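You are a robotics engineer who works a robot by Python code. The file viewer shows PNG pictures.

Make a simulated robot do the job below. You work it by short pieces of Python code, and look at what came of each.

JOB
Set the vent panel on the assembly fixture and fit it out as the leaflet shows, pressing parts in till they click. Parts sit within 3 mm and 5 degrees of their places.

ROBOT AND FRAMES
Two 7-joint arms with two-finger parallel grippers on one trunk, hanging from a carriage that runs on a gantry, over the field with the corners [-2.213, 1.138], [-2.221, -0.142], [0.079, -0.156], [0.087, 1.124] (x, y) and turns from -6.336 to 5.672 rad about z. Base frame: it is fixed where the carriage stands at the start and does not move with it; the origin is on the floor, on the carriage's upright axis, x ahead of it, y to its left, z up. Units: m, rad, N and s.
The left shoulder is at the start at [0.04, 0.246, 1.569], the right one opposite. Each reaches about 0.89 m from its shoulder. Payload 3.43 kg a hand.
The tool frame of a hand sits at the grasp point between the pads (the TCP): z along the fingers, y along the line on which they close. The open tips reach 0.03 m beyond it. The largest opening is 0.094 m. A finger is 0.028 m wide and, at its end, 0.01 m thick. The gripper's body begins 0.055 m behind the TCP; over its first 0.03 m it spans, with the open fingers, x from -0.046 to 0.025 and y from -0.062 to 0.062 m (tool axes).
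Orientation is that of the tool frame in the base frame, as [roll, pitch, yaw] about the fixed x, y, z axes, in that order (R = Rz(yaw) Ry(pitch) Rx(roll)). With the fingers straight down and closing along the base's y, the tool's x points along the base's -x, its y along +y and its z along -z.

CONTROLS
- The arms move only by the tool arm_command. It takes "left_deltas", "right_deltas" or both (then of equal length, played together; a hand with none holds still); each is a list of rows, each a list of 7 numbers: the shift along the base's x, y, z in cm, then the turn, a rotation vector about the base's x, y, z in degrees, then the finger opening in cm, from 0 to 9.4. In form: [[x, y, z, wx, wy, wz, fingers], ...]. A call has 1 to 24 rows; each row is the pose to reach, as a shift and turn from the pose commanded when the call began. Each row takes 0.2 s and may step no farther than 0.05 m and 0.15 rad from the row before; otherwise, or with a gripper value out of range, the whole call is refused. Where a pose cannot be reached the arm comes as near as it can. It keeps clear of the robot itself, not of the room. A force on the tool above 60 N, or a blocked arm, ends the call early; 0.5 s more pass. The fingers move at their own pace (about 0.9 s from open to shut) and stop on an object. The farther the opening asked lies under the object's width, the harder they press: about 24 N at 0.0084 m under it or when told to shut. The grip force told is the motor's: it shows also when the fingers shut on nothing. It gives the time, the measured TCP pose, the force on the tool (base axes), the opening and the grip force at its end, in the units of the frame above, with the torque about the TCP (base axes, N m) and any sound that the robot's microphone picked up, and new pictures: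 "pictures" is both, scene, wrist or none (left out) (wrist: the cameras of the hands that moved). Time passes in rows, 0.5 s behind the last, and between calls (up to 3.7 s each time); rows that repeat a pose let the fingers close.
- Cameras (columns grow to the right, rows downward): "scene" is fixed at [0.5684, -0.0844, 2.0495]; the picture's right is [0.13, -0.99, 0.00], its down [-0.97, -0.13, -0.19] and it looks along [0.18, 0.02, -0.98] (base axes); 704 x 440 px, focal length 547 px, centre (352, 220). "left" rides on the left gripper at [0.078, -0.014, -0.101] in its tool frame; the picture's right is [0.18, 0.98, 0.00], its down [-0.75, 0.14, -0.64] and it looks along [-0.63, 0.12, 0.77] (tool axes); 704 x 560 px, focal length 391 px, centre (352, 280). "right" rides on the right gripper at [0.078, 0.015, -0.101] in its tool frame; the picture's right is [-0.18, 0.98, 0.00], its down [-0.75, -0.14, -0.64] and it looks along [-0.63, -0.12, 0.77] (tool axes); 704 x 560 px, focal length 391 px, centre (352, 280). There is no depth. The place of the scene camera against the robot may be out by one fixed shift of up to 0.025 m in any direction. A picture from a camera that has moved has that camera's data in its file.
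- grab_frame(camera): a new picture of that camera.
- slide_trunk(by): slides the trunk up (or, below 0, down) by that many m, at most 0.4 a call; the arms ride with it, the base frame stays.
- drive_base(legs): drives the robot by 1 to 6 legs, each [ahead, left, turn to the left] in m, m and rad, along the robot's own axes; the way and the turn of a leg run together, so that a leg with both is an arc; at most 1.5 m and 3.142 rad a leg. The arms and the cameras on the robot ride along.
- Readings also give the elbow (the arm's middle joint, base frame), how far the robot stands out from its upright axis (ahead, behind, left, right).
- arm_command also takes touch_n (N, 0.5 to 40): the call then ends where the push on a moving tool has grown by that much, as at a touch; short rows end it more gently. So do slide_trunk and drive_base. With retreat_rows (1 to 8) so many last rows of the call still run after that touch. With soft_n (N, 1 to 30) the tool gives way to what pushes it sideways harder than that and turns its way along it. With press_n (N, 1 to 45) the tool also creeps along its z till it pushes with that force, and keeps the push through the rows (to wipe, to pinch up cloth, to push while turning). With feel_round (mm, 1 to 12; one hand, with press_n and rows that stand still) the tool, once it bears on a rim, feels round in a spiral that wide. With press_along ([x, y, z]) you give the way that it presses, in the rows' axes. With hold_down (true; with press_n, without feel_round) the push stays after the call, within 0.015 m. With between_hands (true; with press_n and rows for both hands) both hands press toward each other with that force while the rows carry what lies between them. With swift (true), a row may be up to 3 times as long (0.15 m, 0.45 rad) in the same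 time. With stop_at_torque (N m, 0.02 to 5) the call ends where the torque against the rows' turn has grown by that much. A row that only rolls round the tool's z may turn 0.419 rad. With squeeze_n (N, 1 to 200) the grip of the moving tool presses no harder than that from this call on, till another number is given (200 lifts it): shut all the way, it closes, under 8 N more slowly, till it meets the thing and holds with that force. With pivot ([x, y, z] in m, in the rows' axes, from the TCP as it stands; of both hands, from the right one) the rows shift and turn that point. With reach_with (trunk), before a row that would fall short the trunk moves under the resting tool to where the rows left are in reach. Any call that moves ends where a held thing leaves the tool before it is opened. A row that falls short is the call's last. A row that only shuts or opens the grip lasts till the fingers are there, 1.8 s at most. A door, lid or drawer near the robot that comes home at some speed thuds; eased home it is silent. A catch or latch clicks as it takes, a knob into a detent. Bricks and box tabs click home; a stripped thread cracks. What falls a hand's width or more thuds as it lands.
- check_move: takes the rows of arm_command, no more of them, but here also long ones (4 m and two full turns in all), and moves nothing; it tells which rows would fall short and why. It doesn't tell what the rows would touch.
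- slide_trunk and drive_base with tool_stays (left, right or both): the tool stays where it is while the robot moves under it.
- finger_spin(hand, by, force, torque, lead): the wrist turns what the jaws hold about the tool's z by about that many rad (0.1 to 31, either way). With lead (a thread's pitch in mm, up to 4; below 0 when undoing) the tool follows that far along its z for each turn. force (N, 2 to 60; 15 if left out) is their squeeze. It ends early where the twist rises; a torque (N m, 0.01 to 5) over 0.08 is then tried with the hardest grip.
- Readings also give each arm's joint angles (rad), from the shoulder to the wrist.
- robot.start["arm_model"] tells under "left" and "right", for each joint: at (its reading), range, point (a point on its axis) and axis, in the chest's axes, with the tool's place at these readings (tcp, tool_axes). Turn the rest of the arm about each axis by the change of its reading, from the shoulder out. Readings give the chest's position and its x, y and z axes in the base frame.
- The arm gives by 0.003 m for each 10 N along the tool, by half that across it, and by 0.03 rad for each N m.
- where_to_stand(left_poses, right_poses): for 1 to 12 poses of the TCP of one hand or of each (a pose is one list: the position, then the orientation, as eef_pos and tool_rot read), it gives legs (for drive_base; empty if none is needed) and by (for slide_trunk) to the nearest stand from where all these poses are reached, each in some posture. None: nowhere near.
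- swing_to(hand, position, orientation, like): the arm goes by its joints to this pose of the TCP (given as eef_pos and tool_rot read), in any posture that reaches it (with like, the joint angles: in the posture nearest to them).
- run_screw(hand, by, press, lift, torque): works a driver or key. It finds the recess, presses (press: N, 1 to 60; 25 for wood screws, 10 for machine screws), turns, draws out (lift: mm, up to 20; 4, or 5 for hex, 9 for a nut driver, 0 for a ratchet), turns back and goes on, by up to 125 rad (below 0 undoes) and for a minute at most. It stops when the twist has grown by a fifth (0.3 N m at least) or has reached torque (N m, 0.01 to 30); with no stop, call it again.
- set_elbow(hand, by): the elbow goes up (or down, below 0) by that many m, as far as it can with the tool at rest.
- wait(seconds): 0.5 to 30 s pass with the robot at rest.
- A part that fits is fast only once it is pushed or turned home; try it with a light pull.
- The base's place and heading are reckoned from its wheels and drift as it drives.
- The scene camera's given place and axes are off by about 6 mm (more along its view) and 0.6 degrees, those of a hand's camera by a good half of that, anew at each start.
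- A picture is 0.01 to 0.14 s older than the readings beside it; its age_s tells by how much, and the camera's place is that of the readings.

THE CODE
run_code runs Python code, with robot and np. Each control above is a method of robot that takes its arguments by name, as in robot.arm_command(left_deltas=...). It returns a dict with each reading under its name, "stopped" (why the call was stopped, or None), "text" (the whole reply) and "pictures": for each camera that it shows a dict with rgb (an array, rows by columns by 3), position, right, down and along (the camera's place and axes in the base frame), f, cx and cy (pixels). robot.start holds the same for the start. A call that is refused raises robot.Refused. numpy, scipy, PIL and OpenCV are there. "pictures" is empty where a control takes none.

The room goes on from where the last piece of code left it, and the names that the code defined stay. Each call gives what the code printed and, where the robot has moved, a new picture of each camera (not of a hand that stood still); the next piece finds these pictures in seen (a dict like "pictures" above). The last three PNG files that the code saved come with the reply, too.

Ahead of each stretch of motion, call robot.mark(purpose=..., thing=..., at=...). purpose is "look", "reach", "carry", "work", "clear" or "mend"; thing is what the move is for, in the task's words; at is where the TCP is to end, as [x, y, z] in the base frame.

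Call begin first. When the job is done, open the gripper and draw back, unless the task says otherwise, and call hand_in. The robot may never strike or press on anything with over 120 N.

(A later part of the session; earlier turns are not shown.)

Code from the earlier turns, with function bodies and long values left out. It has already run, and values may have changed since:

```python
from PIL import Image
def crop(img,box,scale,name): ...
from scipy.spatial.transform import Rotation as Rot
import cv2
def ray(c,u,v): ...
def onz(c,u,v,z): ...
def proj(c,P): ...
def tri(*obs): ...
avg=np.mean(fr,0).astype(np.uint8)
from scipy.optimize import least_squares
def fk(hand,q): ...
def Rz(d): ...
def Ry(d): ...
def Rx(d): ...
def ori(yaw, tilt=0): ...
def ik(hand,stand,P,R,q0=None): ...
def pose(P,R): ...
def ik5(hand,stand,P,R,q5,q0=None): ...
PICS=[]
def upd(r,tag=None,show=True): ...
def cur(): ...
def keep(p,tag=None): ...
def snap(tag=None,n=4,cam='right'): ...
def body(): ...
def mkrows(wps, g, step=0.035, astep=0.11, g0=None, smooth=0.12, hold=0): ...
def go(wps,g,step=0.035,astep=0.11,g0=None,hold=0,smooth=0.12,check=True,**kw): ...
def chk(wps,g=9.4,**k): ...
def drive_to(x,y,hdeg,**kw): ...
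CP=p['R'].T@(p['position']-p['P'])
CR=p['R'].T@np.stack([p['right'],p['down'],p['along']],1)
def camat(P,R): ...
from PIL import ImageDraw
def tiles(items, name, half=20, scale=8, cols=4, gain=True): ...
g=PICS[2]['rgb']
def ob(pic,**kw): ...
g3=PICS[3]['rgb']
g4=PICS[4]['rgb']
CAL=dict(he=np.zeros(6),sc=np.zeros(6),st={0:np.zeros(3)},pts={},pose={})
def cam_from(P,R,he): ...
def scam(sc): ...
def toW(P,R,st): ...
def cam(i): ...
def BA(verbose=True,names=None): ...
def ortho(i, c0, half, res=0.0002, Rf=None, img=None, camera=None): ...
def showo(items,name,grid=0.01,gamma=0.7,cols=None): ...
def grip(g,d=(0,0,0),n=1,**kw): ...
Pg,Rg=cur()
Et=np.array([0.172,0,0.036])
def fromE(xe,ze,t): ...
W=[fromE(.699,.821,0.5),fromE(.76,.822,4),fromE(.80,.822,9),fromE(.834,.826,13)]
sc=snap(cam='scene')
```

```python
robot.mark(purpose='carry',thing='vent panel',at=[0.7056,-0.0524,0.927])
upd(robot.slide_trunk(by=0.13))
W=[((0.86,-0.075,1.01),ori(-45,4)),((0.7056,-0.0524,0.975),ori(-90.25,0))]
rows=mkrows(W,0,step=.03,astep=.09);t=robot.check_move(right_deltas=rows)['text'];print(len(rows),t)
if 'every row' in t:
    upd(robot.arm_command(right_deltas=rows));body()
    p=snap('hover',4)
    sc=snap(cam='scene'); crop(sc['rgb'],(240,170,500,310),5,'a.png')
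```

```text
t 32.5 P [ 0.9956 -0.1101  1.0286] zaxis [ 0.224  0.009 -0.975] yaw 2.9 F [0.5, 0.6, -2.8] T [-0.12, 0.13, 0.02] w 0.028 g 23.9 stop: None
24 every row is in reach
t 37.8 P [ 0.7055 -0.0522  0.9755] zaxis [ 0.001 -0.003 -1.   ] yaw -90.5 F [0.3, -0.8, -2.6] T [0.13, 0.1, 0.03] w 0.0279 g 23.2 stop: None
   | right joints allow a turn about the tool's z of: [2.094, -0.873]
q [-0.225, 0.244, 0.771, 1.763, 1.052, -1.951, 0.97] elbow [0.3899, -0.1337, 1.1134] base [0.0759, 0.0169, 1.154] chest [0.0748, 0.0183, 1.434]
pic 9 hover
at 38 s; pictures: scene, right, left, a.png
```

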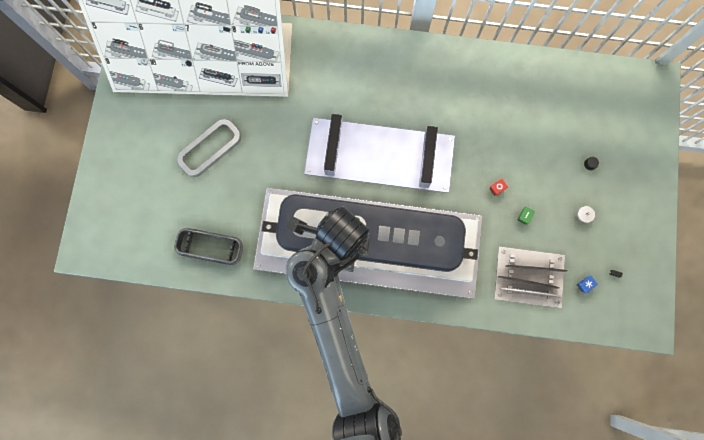

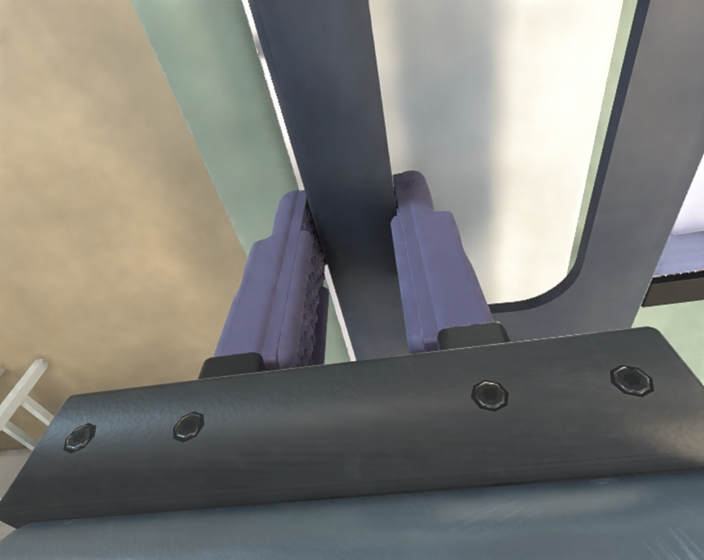

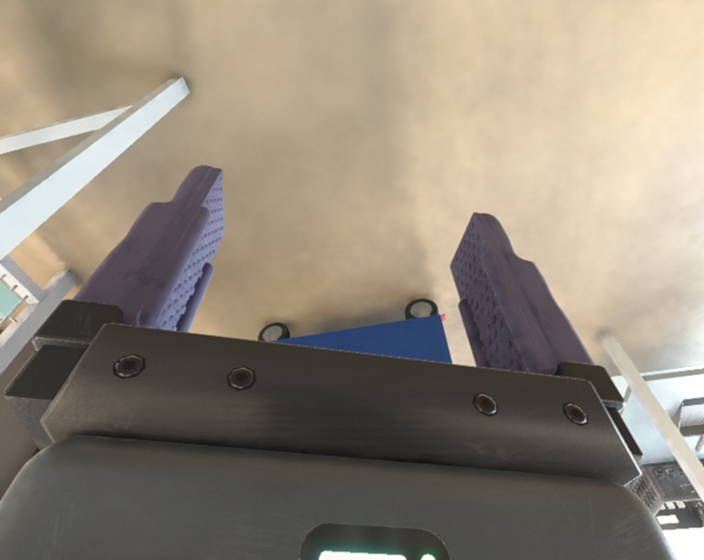

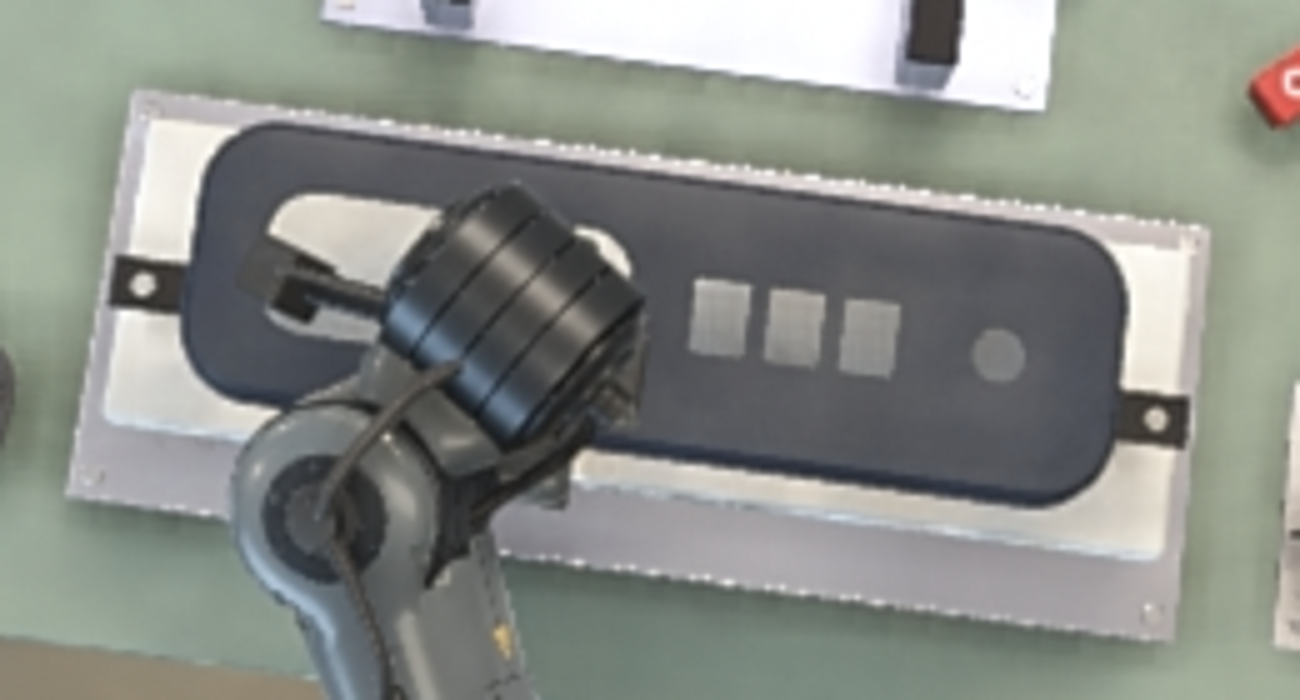

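```python
from scipy.ndimage import map_coordinates, gaussian_filter
def blob(img,u,v,r=3.6,bright=True):
    a=img.astype(float).mean(2)
    for it in range(5):
        Y,X=np.mgrid[int(v)-8:int(v)+9,int(u)-8:int(u)+9]; m=np.clip(r+.5-np.hypot(X+.5-u,Y+.5-v),0,1)
        w=a[Y,X]*(1 if bright else -1); w=np.clip(w-np.percentile(w[m>.5],30),0,None)*m
        u,v=((X+.5)*w).sum()/w.sum(),((Y+.5)*w).sum()/w.sum()
    return u,v
for u,v in[(268.6,227),(471.2,253.8)]:
    uv=blob(sc['rgb'],u,v);print(uv,onz(cam('S'),*uv,.9415))
def rrect(cx,cy,lx,ly,r,z,ds=.002):
    pts=[];hx,hy=lx/2-r,ly/2-r
    cs=[(hx,hy),(-hx,hy),(-hx,-hy),(hx,-hy)]
    for k in range(4):
        c=np.array(cs[k]);a0=k*np.pi/2
        n=int(r*np.pi/2/ds)
        for a in a0+(np.arange(n)+.5)/max(n,1)*np.pi/2: pts.append([*(c+r*np.array([np.cos(a),np.sin(a)])),z,-np.sin(a),np.cos(a),0])
        a=a0+np.pi/2;o=r*np.array([np.cos(a),np.sin(a)]);p0=c+o;p1=np.array(cs[(k+1)%4])+o
        n=int(np.linalg.norm(p1-p0)/ds)
        for t in (np.arange(n)+.5)/max(n,1): pts.append([*(p0+t*(p1-p0)),z,-np.sin(a),np.cos(a),0])
    pts=np.array(pts);pts[:,:2]+=[cx,cy];return pts
def edgesearch(img,c,W,T,rng,minc=4,pol=0):
    uv=proj(c,W);t=proj(c,W+T*1e-4)-uv;t/=np.linalg.norm(t,axis=1)[:,None];n=np.stack([-t[:,1],t[:,0]],1)
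    ss=np.arange(-rng-1,rng+1.01,.25)
    prof=0
    for o in(-1,0,1):
        q=uv[:,None,:]+ss[None,:,None]*n[:,None,:]+o*t[:,None,:]-.5
        prof=prof+np.stack([map_coordinates(img[...,k].astype(float),[q[...,1],q[...,0]],order=1,mode='nearest') for k in range(3)],-1)/3
    d=prof[:,6:]-prof[:,:-6]
    gmag=np.linalg.norm(d,axis=2)/1.732 if pol==0 else pol*d.mean(2); sm=ss[3:-3]
    k=gmag.argmax(1);ok=(gmag.max(1)>minc)&(k>0)&(k<len(sm)-1)
    off=np.array([ (lambda w,x:(w*x).sum()/max(w.sum(),1e-9))(np.clip(gmag[i,max(k[i]-4,0):k[i]+5]-.6*gmag[i,k[i]],0,None),sm[max(k[i]-4,0):k[i]+5]) for i in range(len(k))])
    ok&=(uv[:,0]>3)&(uv[:,0]<img.shape[1]-3)&(uv[:,1]>3)&(uv[:,1]<img.shape[0]-3)
    return uv+off[:,None]*n,n,ok
def handmask(w,grow=3):
    m=np.zeros((560,704),np.uint8);c=cam_from(np.zeros(3),np.eye(3),CAL['he'])
    cv2.fillPoly(m,[np.array([[0,495],[68,394],[660,325],[704,375],[704,560],[0,560]])],1)
    for sg in(1,-1):
        for (xa,z0,z1,t0,t1) in[(.014,.0296,.01,.0012,.0115),(.0165,.013,-.035,.0,.0195),(.017,-.03,-.055,.005,.021)]:
            B=np.array([[x,sg*(w/2+t),z] for x in(xa,-xa) for t in(t0,t1) for z in(z0,z1)])
            cv2.fillConvexPoly(m,cv2.convexHull(proj(c,B).round().astype(np.int32)),1)
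    return cv2.dilate(m,np.ones((2*grow+1,2*grow+1),np.uint8))>0
def fit(model,x0,sig,views,rngs=(8,4,2.5,2),name=None,minc=4,scale=2,pad=25):
    # model(x,camera)->(N,6) points+tangents in the world; views: pic ids or (img,camera)
    x=np.array(x0,float);x0=x.copy();sig=np.array(sig,float)
    V=[(PICS[i]['rgb'],cam(i),handmask(PICS[i]['w'])) if isinstance(i,int) else (i[0],i[1],None) for i in views]
    for rng in rngs:
        E=[]
        for img,c,m in V:
            M=model(x,c);q,n,ok=edgesearch(img,c,M[:,:3],M[:,3:6],rng if m is not None else min(rng,2),minc)
            if M.shape[1]>6: ok&=M[:,6]>0
            if m is not None:
                for uv in(proj(c,M[:,:3]),q): ok&=~m[np.clip(uv[:,1],0,559).astype(int),np.clip(uv[:,0],0,703).astype(int)]
            E.append((q,n,ok))
        def f(y):
            xx=x0+y*sig
            return np.concatenate([(((proj(c,model(xx,c)[:,:3])-q)*n).sum(1))[ok]/.7 for (img,c,m),(q,n,ok) in zip(V,E)]+[np.repeat(y/3,9)])
        r=least_squares(f,(x-x0)/sig,loss='cauchy',f_scale=max(1,rng/3),diff_step=None);x=x0+r.x*sig
    e=r.fun[:-9*len(x)]*.7
    print('fit',x,'n',len(e),'med|e| %.2f'%np.median(abs(e)),'sd',np.sqrt(np.diag(np.linalg.pinv(r.jac.T@r.jac)))*sig)
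    if name:
        ims=[]
        for (img,c,m),(q,n,ok) in zip(V,E):
            uv=proj(c,model(x,c)[:,:3]);lo=np.clip(uv.min(0)-pad,0,[img.shape[1]-20,img.shape[0]-20]).astype(int);hi=np.clip(uv.max(0)+pad,20,[img.shape[1],min(img.shape[0],420)]).astype(int)
            sc_=min(1400/len(V)/(hi-lo)[0],700/(hi-lo)[1])
            im=Image.fromarray(((img/255.)**.65*255).astype(np.uint8)).crop((*lo,*hi));im=im.resize((int(im.width*sc_),int(im.height*sc_)),Image.BICUBIC);d=ImageDraw.Draw(im)
            for (u,v),o in zip((uv-lo)*sc_,ok): d.ellipse([u-1.2,v-1.2,u+1.2,v+1.2],fill=(0,255,0) if o else (255,0,0))
            ims.append(im)
        out=Image.new('RGB',(sum(m.width for m in ims),max(m.height for m in ims)));o=0
        for m in ims: out.paste(m,(o,0));o+=m.width
        out.save(name)
    return x
def place(M,x):
    R=Rot.from_euler('xyz',[x[3],x[4],x[5]],degrees=True).as_matrix()
    return np.c_[M[:,:3]@R.T+x[:3],M[:,3:6]@R.T,M[:,6:]]
def rr(cx,cy,lx,ly,r,z,n=(20,8,6)):  # fixed number of points: along x, along y, per corner
    pts=[];hx,hy=lx/2-r,ly/2-r;cs=[(hx,hy),(-hx,hy),(-hx,-hy),(hx,-hy)]
    for k in range(4):
        c=np.array(cs[k]);a0=k*np.pi/2
        for a in a0+(np.arange(n[2])+.5)/max(n[2],1)*np.pi/2: pts.append([*(c+r*np.array([np.cos(a),np.sin(a)])),z,-np.sin(a),np.cos(a),0])
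        a=a0+np.pi/2;o=r*np.array([np.cos(a),np.sin(a)]);p0=c+o;p1=np.array(cs[(k+1)%4])+o;m=n[k%2]
        for t in (np.arange(m)+1)/(m+1): pts.append([*(p0+t*(p1-p0)),z,-np.sin(a),np.cos(a),0])
    pts=np.array(pts);pts[:,:2]+=[cx,cy];return pts
def panelM(d):
    ve,vl,vw,vr,s3,sp,sl,sw,hd=d
    return np.r_[rr(ve-vl/2,0,vl,vw,vr,0,(40,8,10)),*[rr(s3+k*sp,0,sl,sw,0,0,(5,6,0)) for k in range(3)],rr(.136,0,hd,hd,hd/2,0,(0,0,5))]
x=fit(lambda x,c:place(panelM(x[6:]),x),[.917,-.071,.836,0,1.9,2.8,-.0147,.145,.057,.018,.024,.03,.022,.030,.02],[.003]*3+[2,2,2]+[.002,.0001]+[.002]*7,[3,4,5],name='a.png',rngs=(3,2,2,1.5))
PD=x[6:];PAN0=x[:6]
R_=Rot.from_euler('xyz',x[3:6],degrees=True).as_matrix();print('tab in panel',R_.T@(CAL['pts']['tab0']-x[:3]))
```

```text
(np.float64(268.6305757061275), np.float64(226.93602407778977)) [0.7342 0.1078 0.9415]
(np.float64(471.29135863315264), np.float64(253.87276162313125)) [ 0.7318 -0.3088  0.9415]
fit [ 0.9177 -0.0708  0.8366  1.1734  2.3562  2.6626 -0.0149  0.145   0.0565
  0.019   0.0222  0.0306  0.0212  0.0298  0.0209] n 295 med|e| 0.24 sd [0.0006 0.0001 0.0002 0.522  0.1982 0.0515 0.0006 0.0001 0.0001 0.0005
 0.0005 0.0002 0.0003 0.0002 0.0003]
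tab in panel [ 0.2067 -0.0152 -0.0227]
at 38 s; pictures: a.png
```

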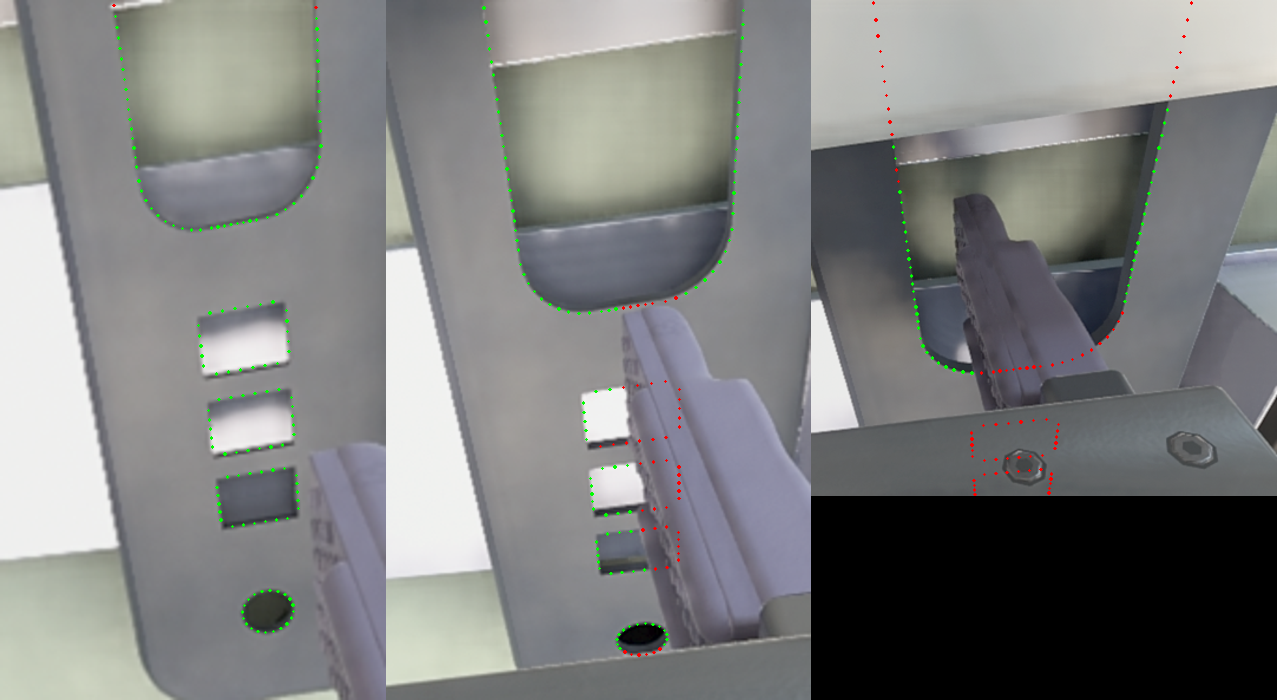

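```python
P,R=cur()
go([((P[0]+.0007,P[1]-.0004,0.955),ori(-90.4,0)),((P[0]+.0007,P[1]-.0004,0.922),ori(-90.4,0))],0,step=.005,touch_n=6)
p=snap('placed',4)
sc=snap(cam='scene'); crop(sc['rgb'],(240,170,500,310),5,'a.png')
```

```text
t 41.2 P [ 0.7057 -0.0516  0.9275] zaxis [ 0.005 -0.014 -1.   ] yaw -90.3 F [0.1, 0.7, -0.9] T [0.01, 0.06, 0.04] w 0.0277 g 23.7 stop: stopped in row 15 (right hand): the force on the tool changed by as much as was asked; the commanded pose now lies on the row's line, as far along as the tool got
   | right joints allow a turn about the tool's z of: [2.443, -5.411]
   | stopped in row 15 (right hand): the force on the tool changed by as much as was asked; the commanded pose now lies on the row's line, as far along as the tool got
pic 10 placed
at 41 s; pictures: scene, right, a.png
```

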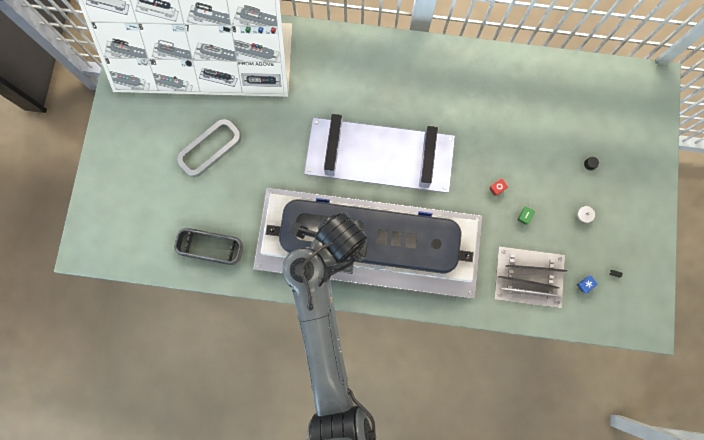

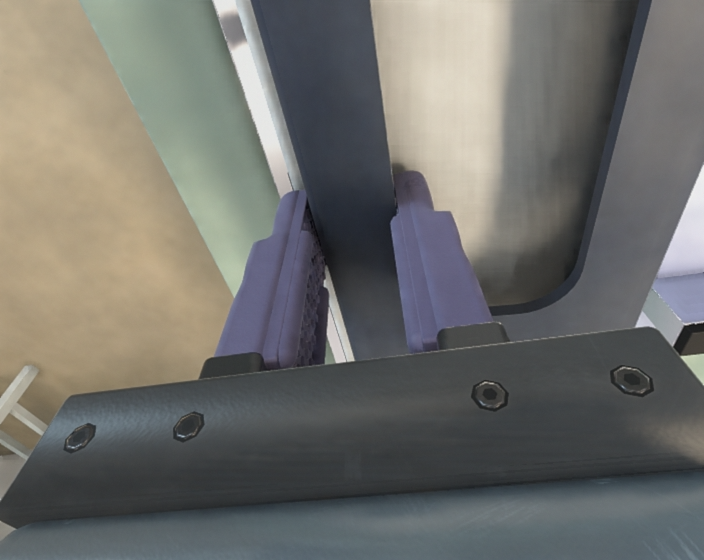

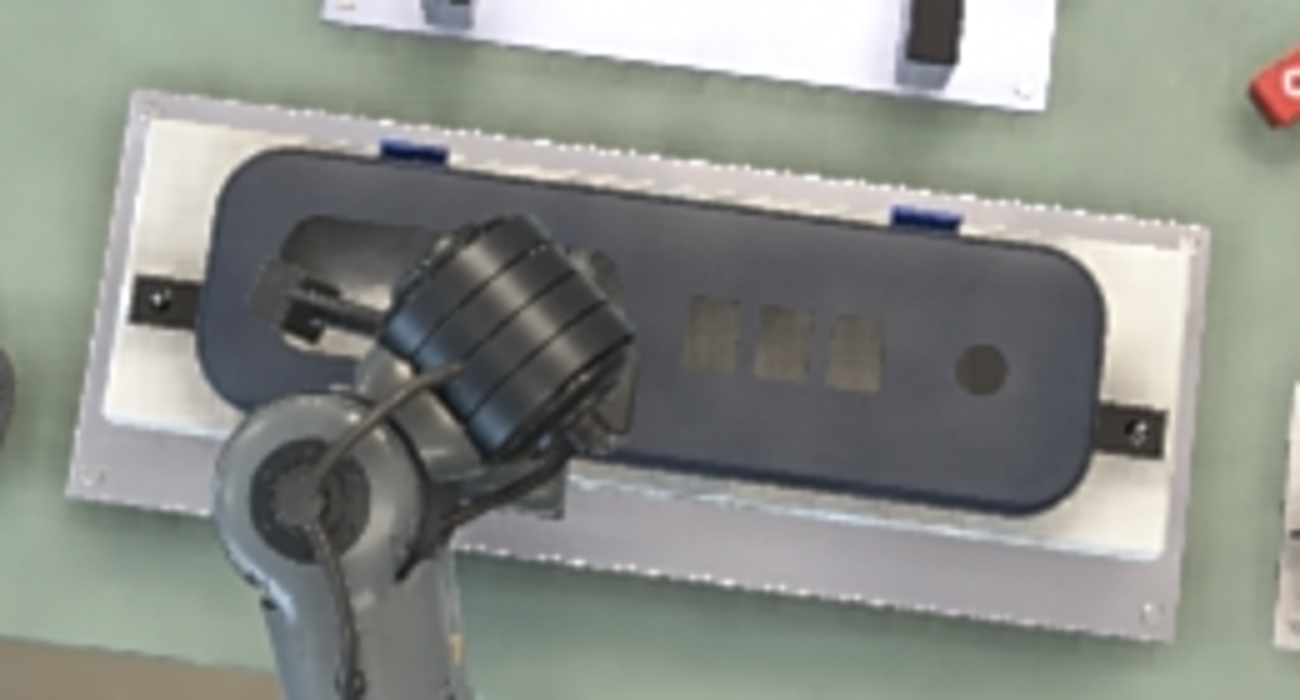

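```python
robot.mark(purpose='work',thing='vent panel',at=[0.7057,-0.052,0.925])
P,R=cur()
rv=np.degrees(Rot.from_matrix(ori(-90.3,0)@R.T).as_rotvec());print(rv)
rows=[[0,0,0,*map(float,rv*min(1,(k+1)/3)*.5),0] for k in range(6)]
upd(robot.arm_command(right_deltas=rows,press_n=12))
p=snap('pressed',4)
```

```text
[0.8036 0.2587 0.0303]
t 42.6 P [ 0.7061 -0.0519  0.9271] zaxis [-0.006 -0.004 -1.   ] yaw -90.2 F [-2.9, 2.1, 9.3] T [-0.35, 0.39, -0.02] w 0.0272 g 23.4 stop: None
   | right_mean force: [-3.61, 2.27, 10.0]
   | right joints allow a turn about the tool's z of: [2.443, -5.411]
pic 11 pressed
at 43 s; pictures: scene
```

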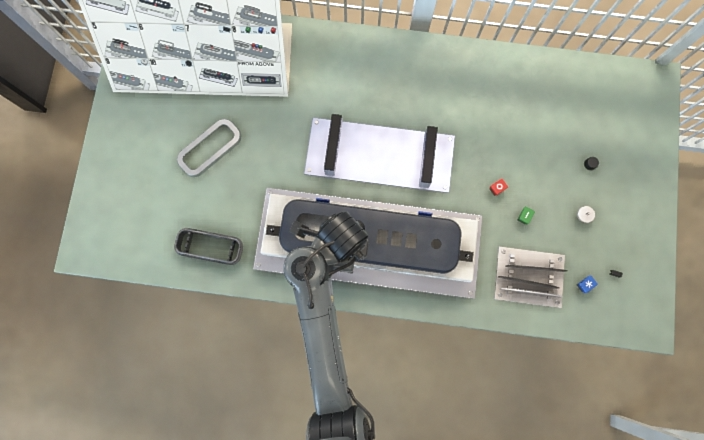

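```python
robot.mark(purpose='clear',thing='vent panel',at=[0.706,-0.05,0.99])
grip(4.4,d=(0,0,.002))
P,R=cur()
W=[((P[0],P[1],0.985),ori(-90)),((0.735,0.05,1.01),ori(-90))]
rows=mkrows(W,8.6,g0=(4.4,3),smooth=.08);t=robot.check_move(right_deltas=rows)['text'];print(np.round(rows,1),t)
if 'every row' in t:
    upd(robot.arm_command(right_deltas=rows));body()
    p=snap('panelview',4)
    crop(p['rgb'],(0,0,704,400),2,'a.png')
```

```text
t 43.4 P [ 0.7051 -0.0528  0.9256] zaxis [ 0.002  0.005 -1.   ] yaw -90.2 F [0.1, -0.2, -0.1] T [0.02, -0.03, 0.03] w 0.0432 g 0.1 stop: None
   | right joints allow a turn about the tool's z of: [2.443, -5.411]
[[ 0.   0.   0.8 -0.   0.   0.   4.4]
 [ 0.   0.   3.2 -0.2  0.   0.1  4.4]
 [ 0.2  0.5  5.4 -0.3  0.1  0.1  4.4]
 [ 0.7  2.4  6.5 -0.3  0.1  0.2  8.6]
 [ 1.4  4.8  7.1 -0.3  0.1  0.2  8.6]
 [ 2.1  7.3  7.7 -0.3  0.1  0.2  8.6]
 [ 2.8  9.5  8.3 -0.3  0.1  0.2  8.6]
 [ 3.  10.3  8.4 -0.3  0.1  0.2  8.6]] every row is in reach
t 45.5 P [0.7372 0.0512 1.0107] zaxis [-0.001 -0.001 -1.   ] yaw -90.3 F [-0.1, -0.1, -0.1] T [0.02, 0.0, -0.03] w 0.0859 g 0.1 stop: None
   | right joints allow a turn about the tool's z of: [1.745, -1.222]
q [-0.073, 0.372, 0.562, 1.703, 0.934, -2.012, 1.272] elbow [0.4451, -0.0939, 1.1232] base [0.0759, 0.0169, 1.154] chest [0.0748, 0.0183, 1.4344]
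pic 12 panelview
at 45 s; pictures: scene, right, a.png
```

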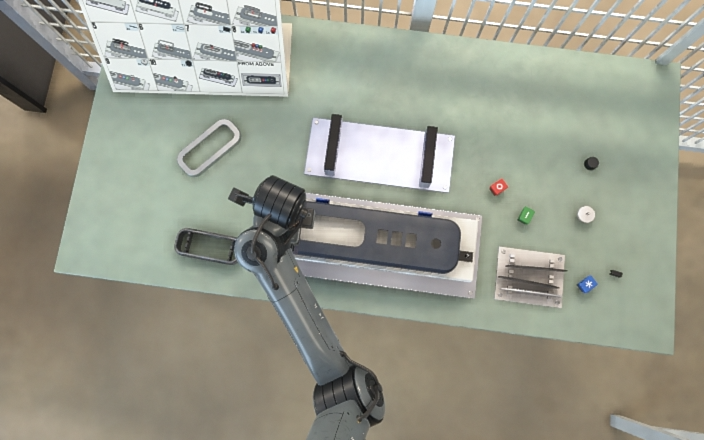

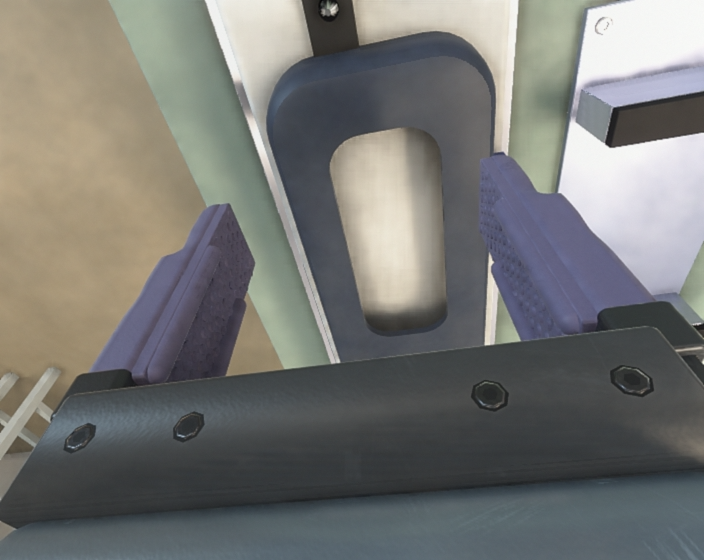

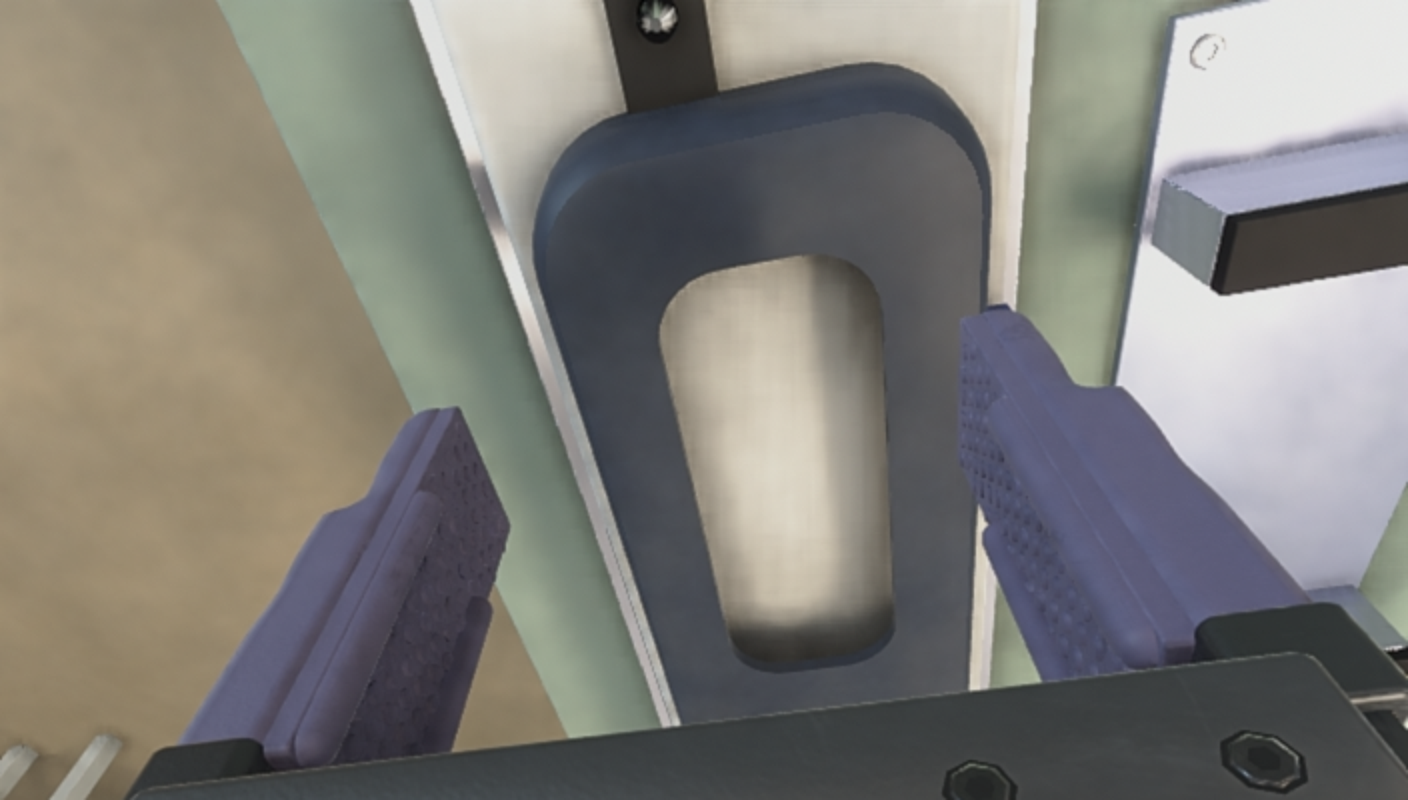

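```python
Hc=onz(cam('S'),208.6,246.2,.825);print(Hc)
robot.mark(purpose='reach',thing='vent housing',at=[float(Hc[0]),float(Hc[1]),0.845])
W=[((0.712,0.19,0.985),ori(-90)),((Hc[0],Hc[1],0.925),ori(-90))]
rows=mkrows(W,8.6);t=robot.check_move(right_deltas=rows)['text'];print(t)
if 'every row' in t:
    upd(robot.arm_command(right_deltas=rows));body()
    p=snap('housing',4)
    crop(((p['rgb']/255)**.7*255).astype(np.uint8),(150,0,600,400),3,'a.png')
    crop(((PICS[0]['rgb']/255)**.7*255).astype(np.uint8),(100,0,320,150),6,'b.png')
def auto(i,names,name,extra=[]):
    it=[]
    for k in names:
        u,v=proj(cam(i),CAL['pts'][k])[0]
        if 0<u<704 and 0<v<400 and not handmask(PICS[i]['w'],0)[int(v),int(u)]: it.append((PICS[i]['rgb'],u,v,'%d %s'%(i,k)));print(i,k,round(u,1),round(v,1))
    return it
tiles(auto(12,CAL['pts'],'c.png')+auto(13,CAL['pts'],'c.png'),'c.png',half=10,scale=14,cols=5)
```

```text
[0.6909 0.256  0.825 ]
every row is in reach
t 47.9 P [0.692  0.2559 0.9231] zaxis [-0.001 -0.001 -1.   ] yaw -90.3 F [1.0, 0.4, 1.6] T [0.01, 0.03, 0.01] w 0.0859 g 0.1 stop: None
   | right joints allow a turn about the tool's z of: [2.094, -6.283]
q [0.309, 0.157, 0.278, 1.276, 0.923, -1.644, 1.496] elbow [0.4237, 0.0481, 1.1225] base [0.0759, 0.0169, 1.154] chest [0.0748, 0.0183, 1.4344]
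pic 13 housing
12 pinLt 324.6 19.0
12 pinLb 327.0 14.6
12 sq3b 626.2 197.4
12 sq3c 647.7 224.5
12 sq3d 656.9 190.4
12 nL 584.9 15.3
12 snL 601.8 31.7
12 sq1a 699.4 214.5
at 48 s; pictures: scene, right, a.png, b.png, c.png
```

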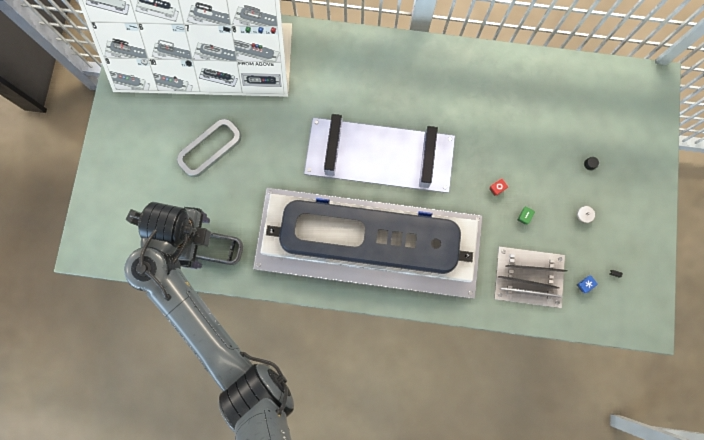

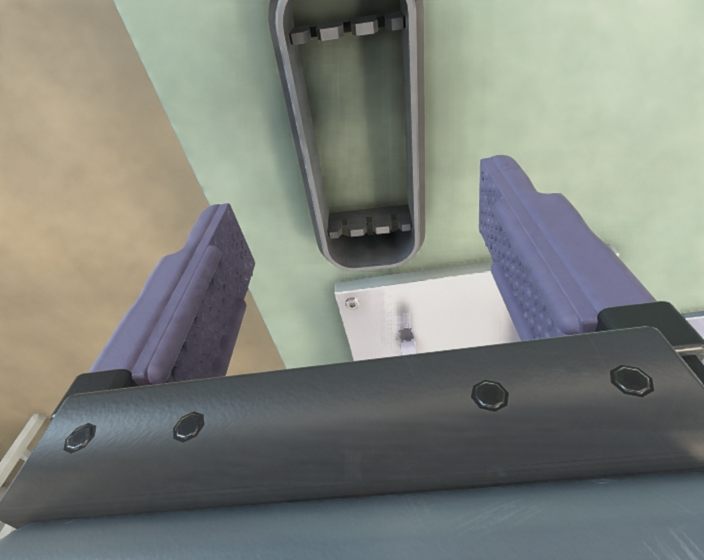

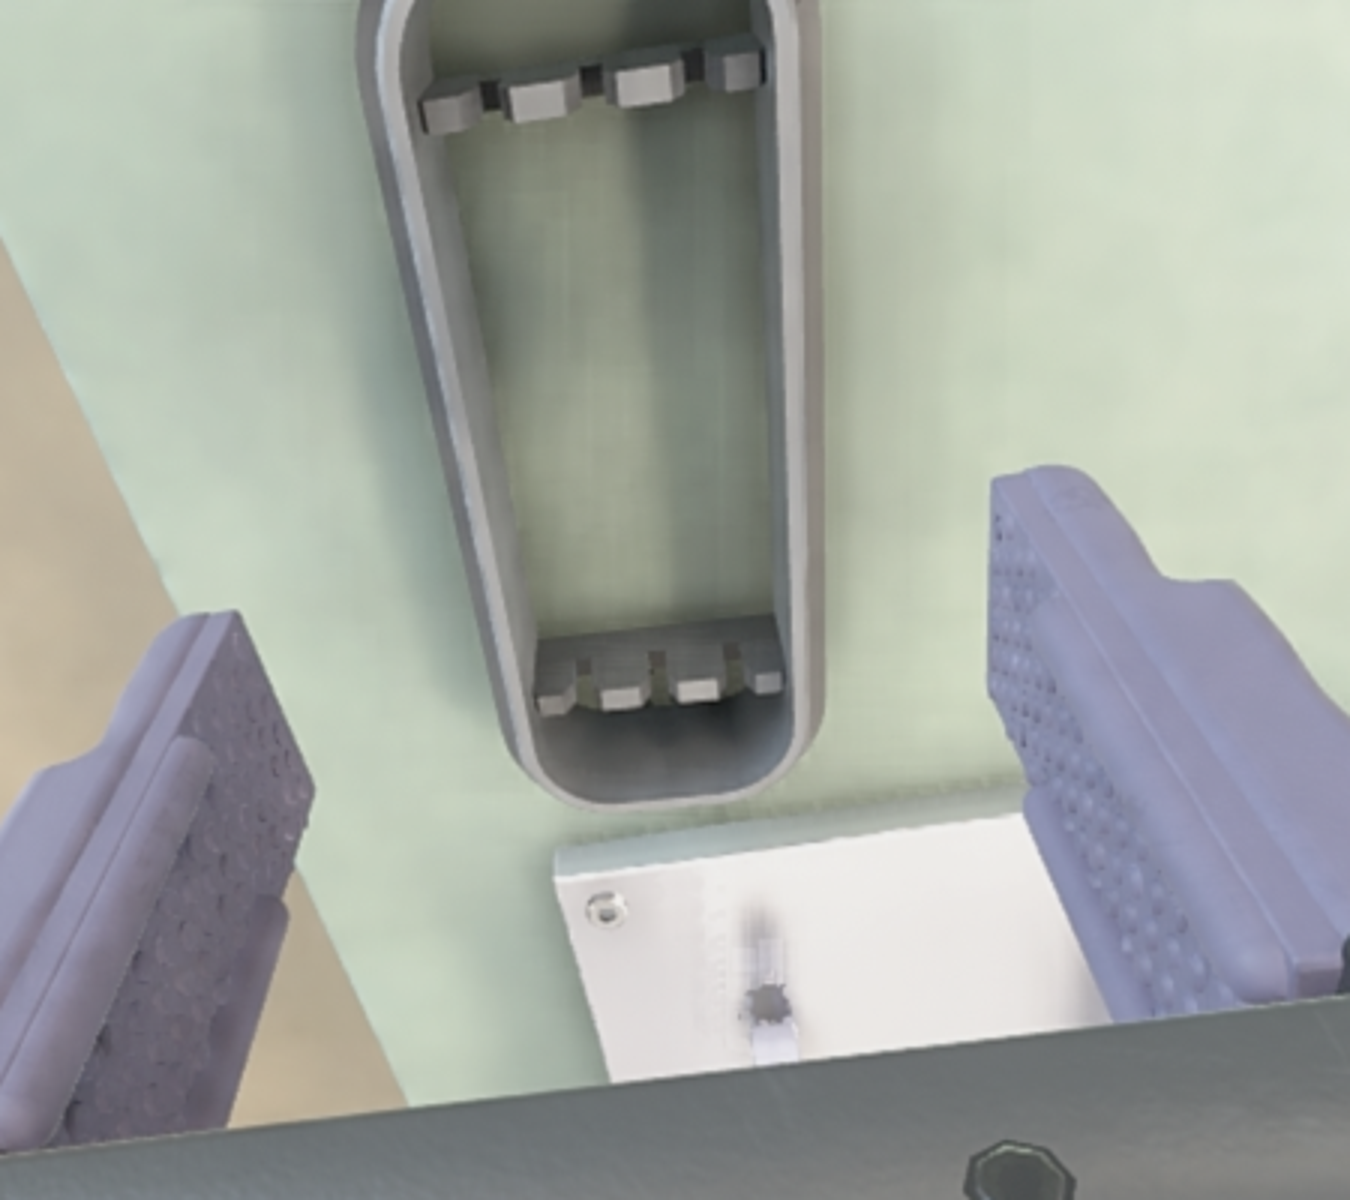

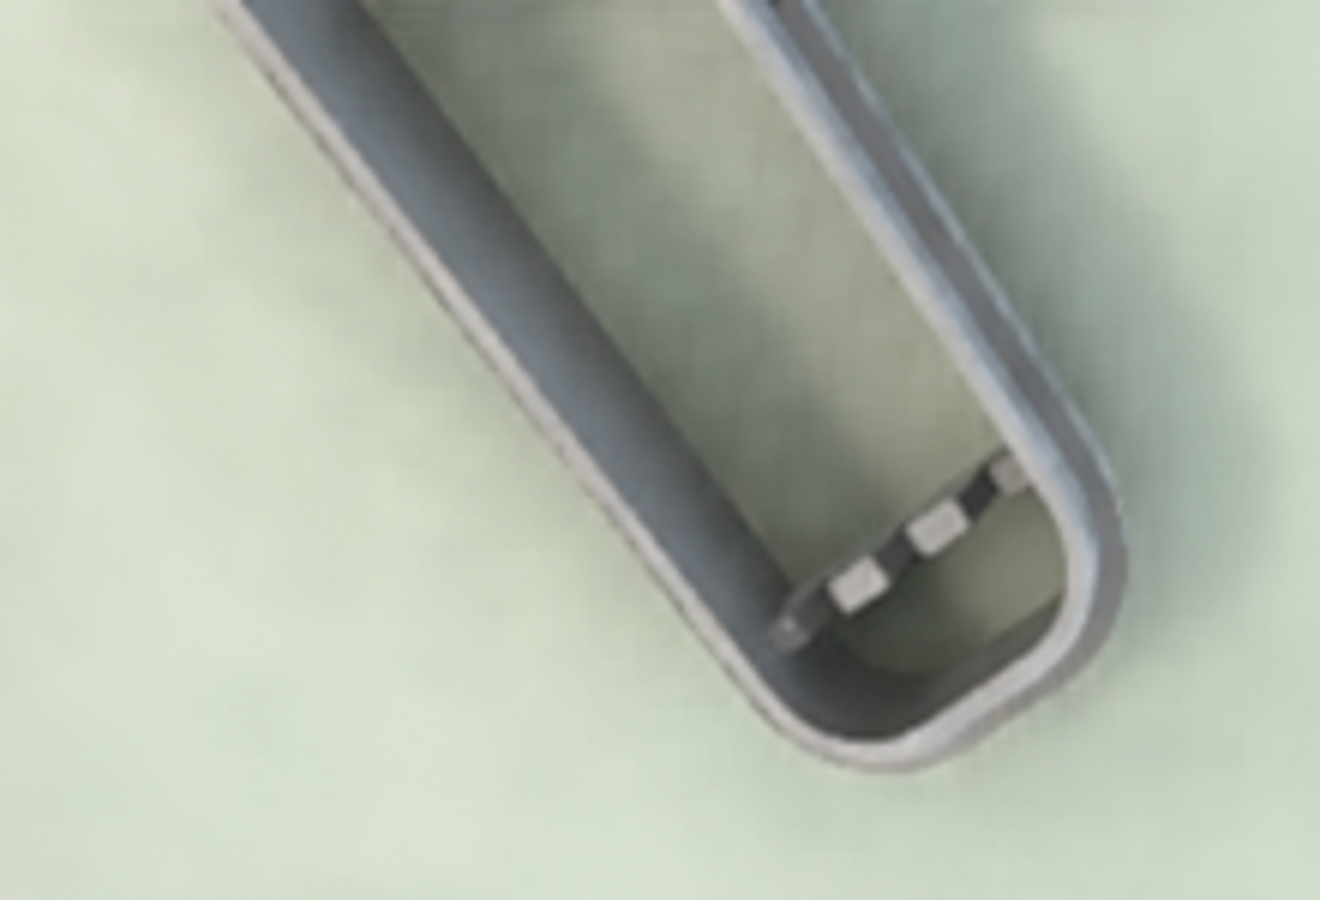

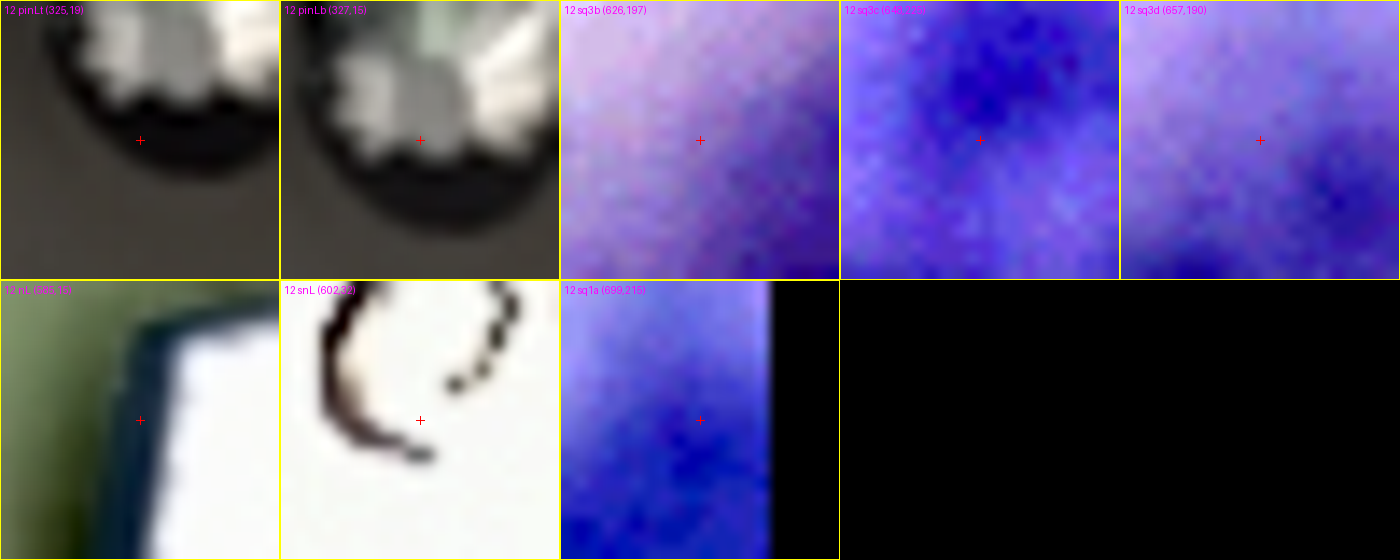

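```python
g0_=PICS[0]['rgb'];g12=PICS[12]['rgb'];g13=PICS[13]['rgb'];g5=PICS[5]['rgb'];g7=PICS[7]['rgb'];g8=PICS[8]['rgb']
tiles([(g0_,243,98,'t1'),(g0_,256,88,'t2'),(g13,365,28,'t1'),(g13,329,34,'t2'),(g13,335,293,'bnL'),(avg,254,269,'bnL'),(g12,328,10,'pin'),(g12,604,25,'snL'),(g12,611,148,'rlA'),(g3,488,65,'rlA'),(g4,587,146,'rlA'),(g,461,243,'rlA'),(g5,20,287,'nR'),(g5,51,304,'snR'),(g7,17,232,'nR'),(g7,48,252,'snR'),(g12,612,107,'rlB'),(g3,518,60,'rlB'),(g4,636,134,'rlB'),(g,483,238,'rlB')],'a.png',half=10,scale=14,cols=5)
```

```text
at 48 s; pictures: a.png
```

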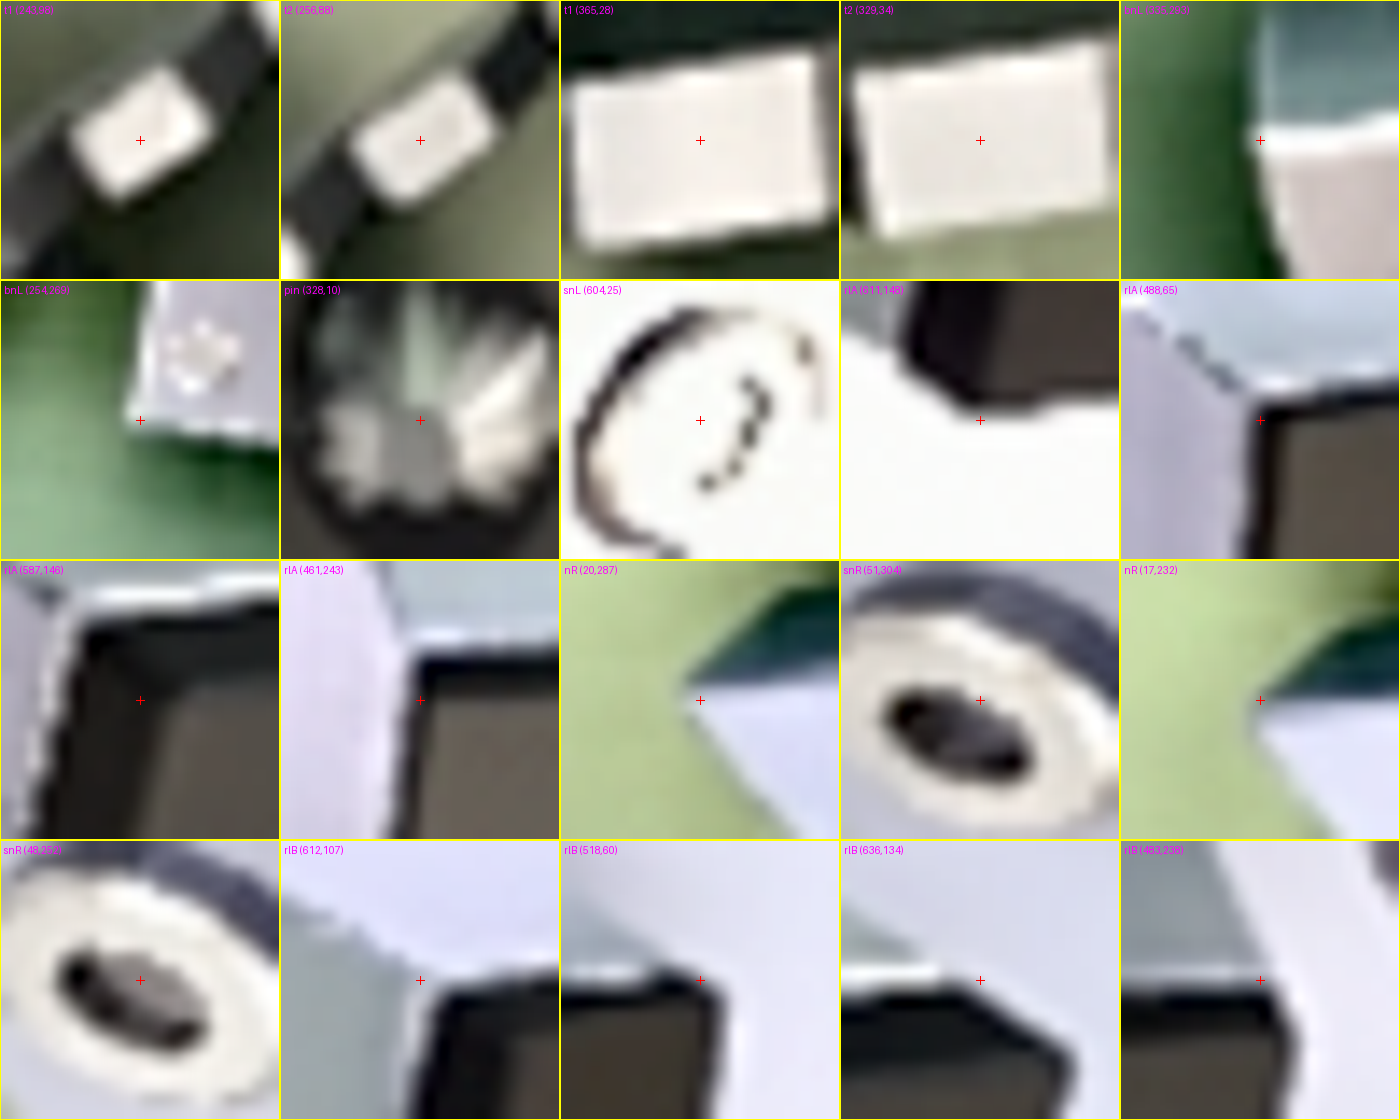

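```python
ob(0,t1=(243,97.5),t2=(256.2,87.9));ob(13,t1=(364.9,28.7),t2=(329.5,33.9),bnL=(334.3,292.6));ob('S',bnL=(253.1,269.5))
ob(12,pinLt=(327.9,11.6),snL=(605.1,25.5),nL=(587.8,9.5),rlA=(610.2,147.9),rlA0=(604.9,144.2),rlB0=(613.5,107.3))
ob(3,rlA0=(487.3,63.3),rlB1=(519.9,60.6));ob(4,rlA0=(582.7,140.2),rlA=(589.5,145.7),rlB0=(634.8,134.2),rlB1=(643.1,139.3));ob(2,rlA0=(460.4,239.6),rlB0=(483.8,238.2))
ob(5,nR=(18.4,286.3),snR=(49.5,306.7));ob(7,nR=(16.3,232.4),snR=(47.4,253.5))
BA(names=['t1','t2','bnL','pinLt','pinRt','nL','nR','plL','plR','farL','farR','red','green']);print(CAL['pose'])
```

```text
he [-0.0061 -0.0028  0.0058 -0.0014  0.0064  0.0018] sc [-0.0021 -0.0034 -0.0068  0.0028  0.0014 -0.0049] fg [-0.0004  0.0007 -0.0004] st [] cost 31.4
{0: 0.12, 2: 0.17, 3: 0.13, 4: 0.13, 5: 0.15, 7: 0.24, 12: 0.1, 13: 0.08, 'S': 0.21, 'F': 0.59}
t1 [0.7046 0.3037 0.8229]
t2 [0.6895 0.3047 0.8234]
bnL [0.6568 0.1512 0.8115]
pinLt [0.7359 0.1074 0.909 ]
pinRt [ 0.7322 -0.3069  0.9102]
nL [0.8914 0.0689 0.805 ]
nR [ 0.8891 -0.2716  0.8037]
plL [1.033  0.0687 0.803 ]
plR [ 1.0286 -0.2725  0.8044]
farL [0.8172 0.1259 0.8886]
farR [ 0.8132 -0.3255  0.8913]
red [ 0.911  -0.3807  0.8291]
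green [ 0.8527 -0.4468  0.8297]
{0: array([ 0.    , -0.0001,  0.    , -0.0002, -0.0001, -0.0001]), 2: array([ 0.    ,  0.0002, -0.0001,  0.0006, -0.    , -0.0004]), 3: array([-0.0002, -0.0001, -0.    , -0.0001,  0.001 , -0.0004]), 4: array([ 0.0004,  0.0001, -0.0002, -0.    , -0.0003,  0.0005]), 5: array([-0.0002, -0.0002,  0.0001, -0.0002,  0.    , -0.0004]), 7: array([ 0.0003,  0.0001,  0.0001, -0.0001, -0.0001,  0.0005]), 12: array([-0.    , -0.0001,  0.0003, -0.0004, -0.0005,  0.    ]), 13: array([-0.0002,  0.0001, -0.    ,  0.0001,  0.0002, -0.0002])}
at 48 s; pictures: none, as the robot has not moved
```

```python
FOC=[390.9]
def cam_from(P,R,he):
    A=R@Rot.from_rotvec(he[3:]).as_matrix()@CR
    return dict(position=np.array(P)+R@(CP+he[:3]),right=A[:,0],down=A[:,1],along=A[:,2],f=FOC[0],cx=352,cy=280)
for f_ in(386,388.5,393,396,390.9):
    FOC[0]=f_;print(f_);BA(False)
showo([(13,(.696,.256,.832),(.045,.085),.00025),(0,(.696,.256,.832),(.045,.085),.00025),('S',(.696,.256,.832),(.045,.085),.00025),(12,(.75,-.015,.917),(.045,.085),.00025)],'a.png',cols=2)
```

```text
386
he [-0.0071 -0.0029  0.0077 -0.0008  0.0034  0.0019] sc [-0.0007 -0.0063 -0.0014  0.0048  0.0034 -0.0044] fg [-0.0004  0.0006 -0.0004] st [] cost 37.5
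{0: 0.1, 2: 0.2, 3: 0.13, 4: 0.12, 5: 0.16, 7: 0.23, 12: 0.08, 13: 0.09, 'S': 0.28, 'F': 0.6}
  big S bnL [ 0.2652 -1.0035]
388.5
he [-0.0066 -0.0029  0.0067 -0.0012  0.005   0.0019] sc [-0.0014 -0.0048 -0.0042  0.0037  0.0024 -0.0047] fg [-0.0004  0.0006 -0.0004] st [] cost 32.5
{0: 0.11, 2: 0.18, 3: 0.13, 4: 0.12, 5: 0.16, 7: 0.23, 12: 0.08, 13: 0.09, 'S': 0.24, 'F': 0.6}
393
he [-0.0057 -0.0027  0.005  -0.0015  0.0075  0.0017] sc [-0.0026 -0.0022 -0.009   0.0019  0.0006 -0.005 ] fg [-0.0003  0.0008 -0.0003] st [] cost 33.1
{0: 0.14, 2: 0.18, 3: 0.14, 4: 0.14, 5: 0.15, 7: 0.24, 12: 0.12, 13: 0.07, 'S': 0.2, 'F': 0.58}
396
he [-0.0051 -0.0026  0.0038 -0.0015  0.0092  0.0014] sc [-0.0034 -0.0006 -0.0121  0.0007 -0.0005 -0.005 ] fg [-0.0003  0.0008 -0.0003] st [] cost 39.9
{0: 0.16, 2: 0.21, 3: 0.15, 4: 0.15, 5: 0.14, 7: 0.24, 12: 0.15, 13: 0.07, 'S': 0.19, 'F': 0.57}
390.9
he [-0.0061 -0.0028  0.0058 -0.0014  0.0064  0.0018] sc [-0.0021 -0.0034 -0.0068  0.0028  0.0014 -0.0049] fg [-0.0004  0.0007 -0.0004] st [] cost 31.4
{0: 0.12, 2: 0.17, 3: 0.13, 4: 0.13, 5: 0.15, 7: 0.24, 12: 0.1, 13: 0.08, 'S': 0.21, 'F': 0.59}
at 48 s; pictures: a.png
```

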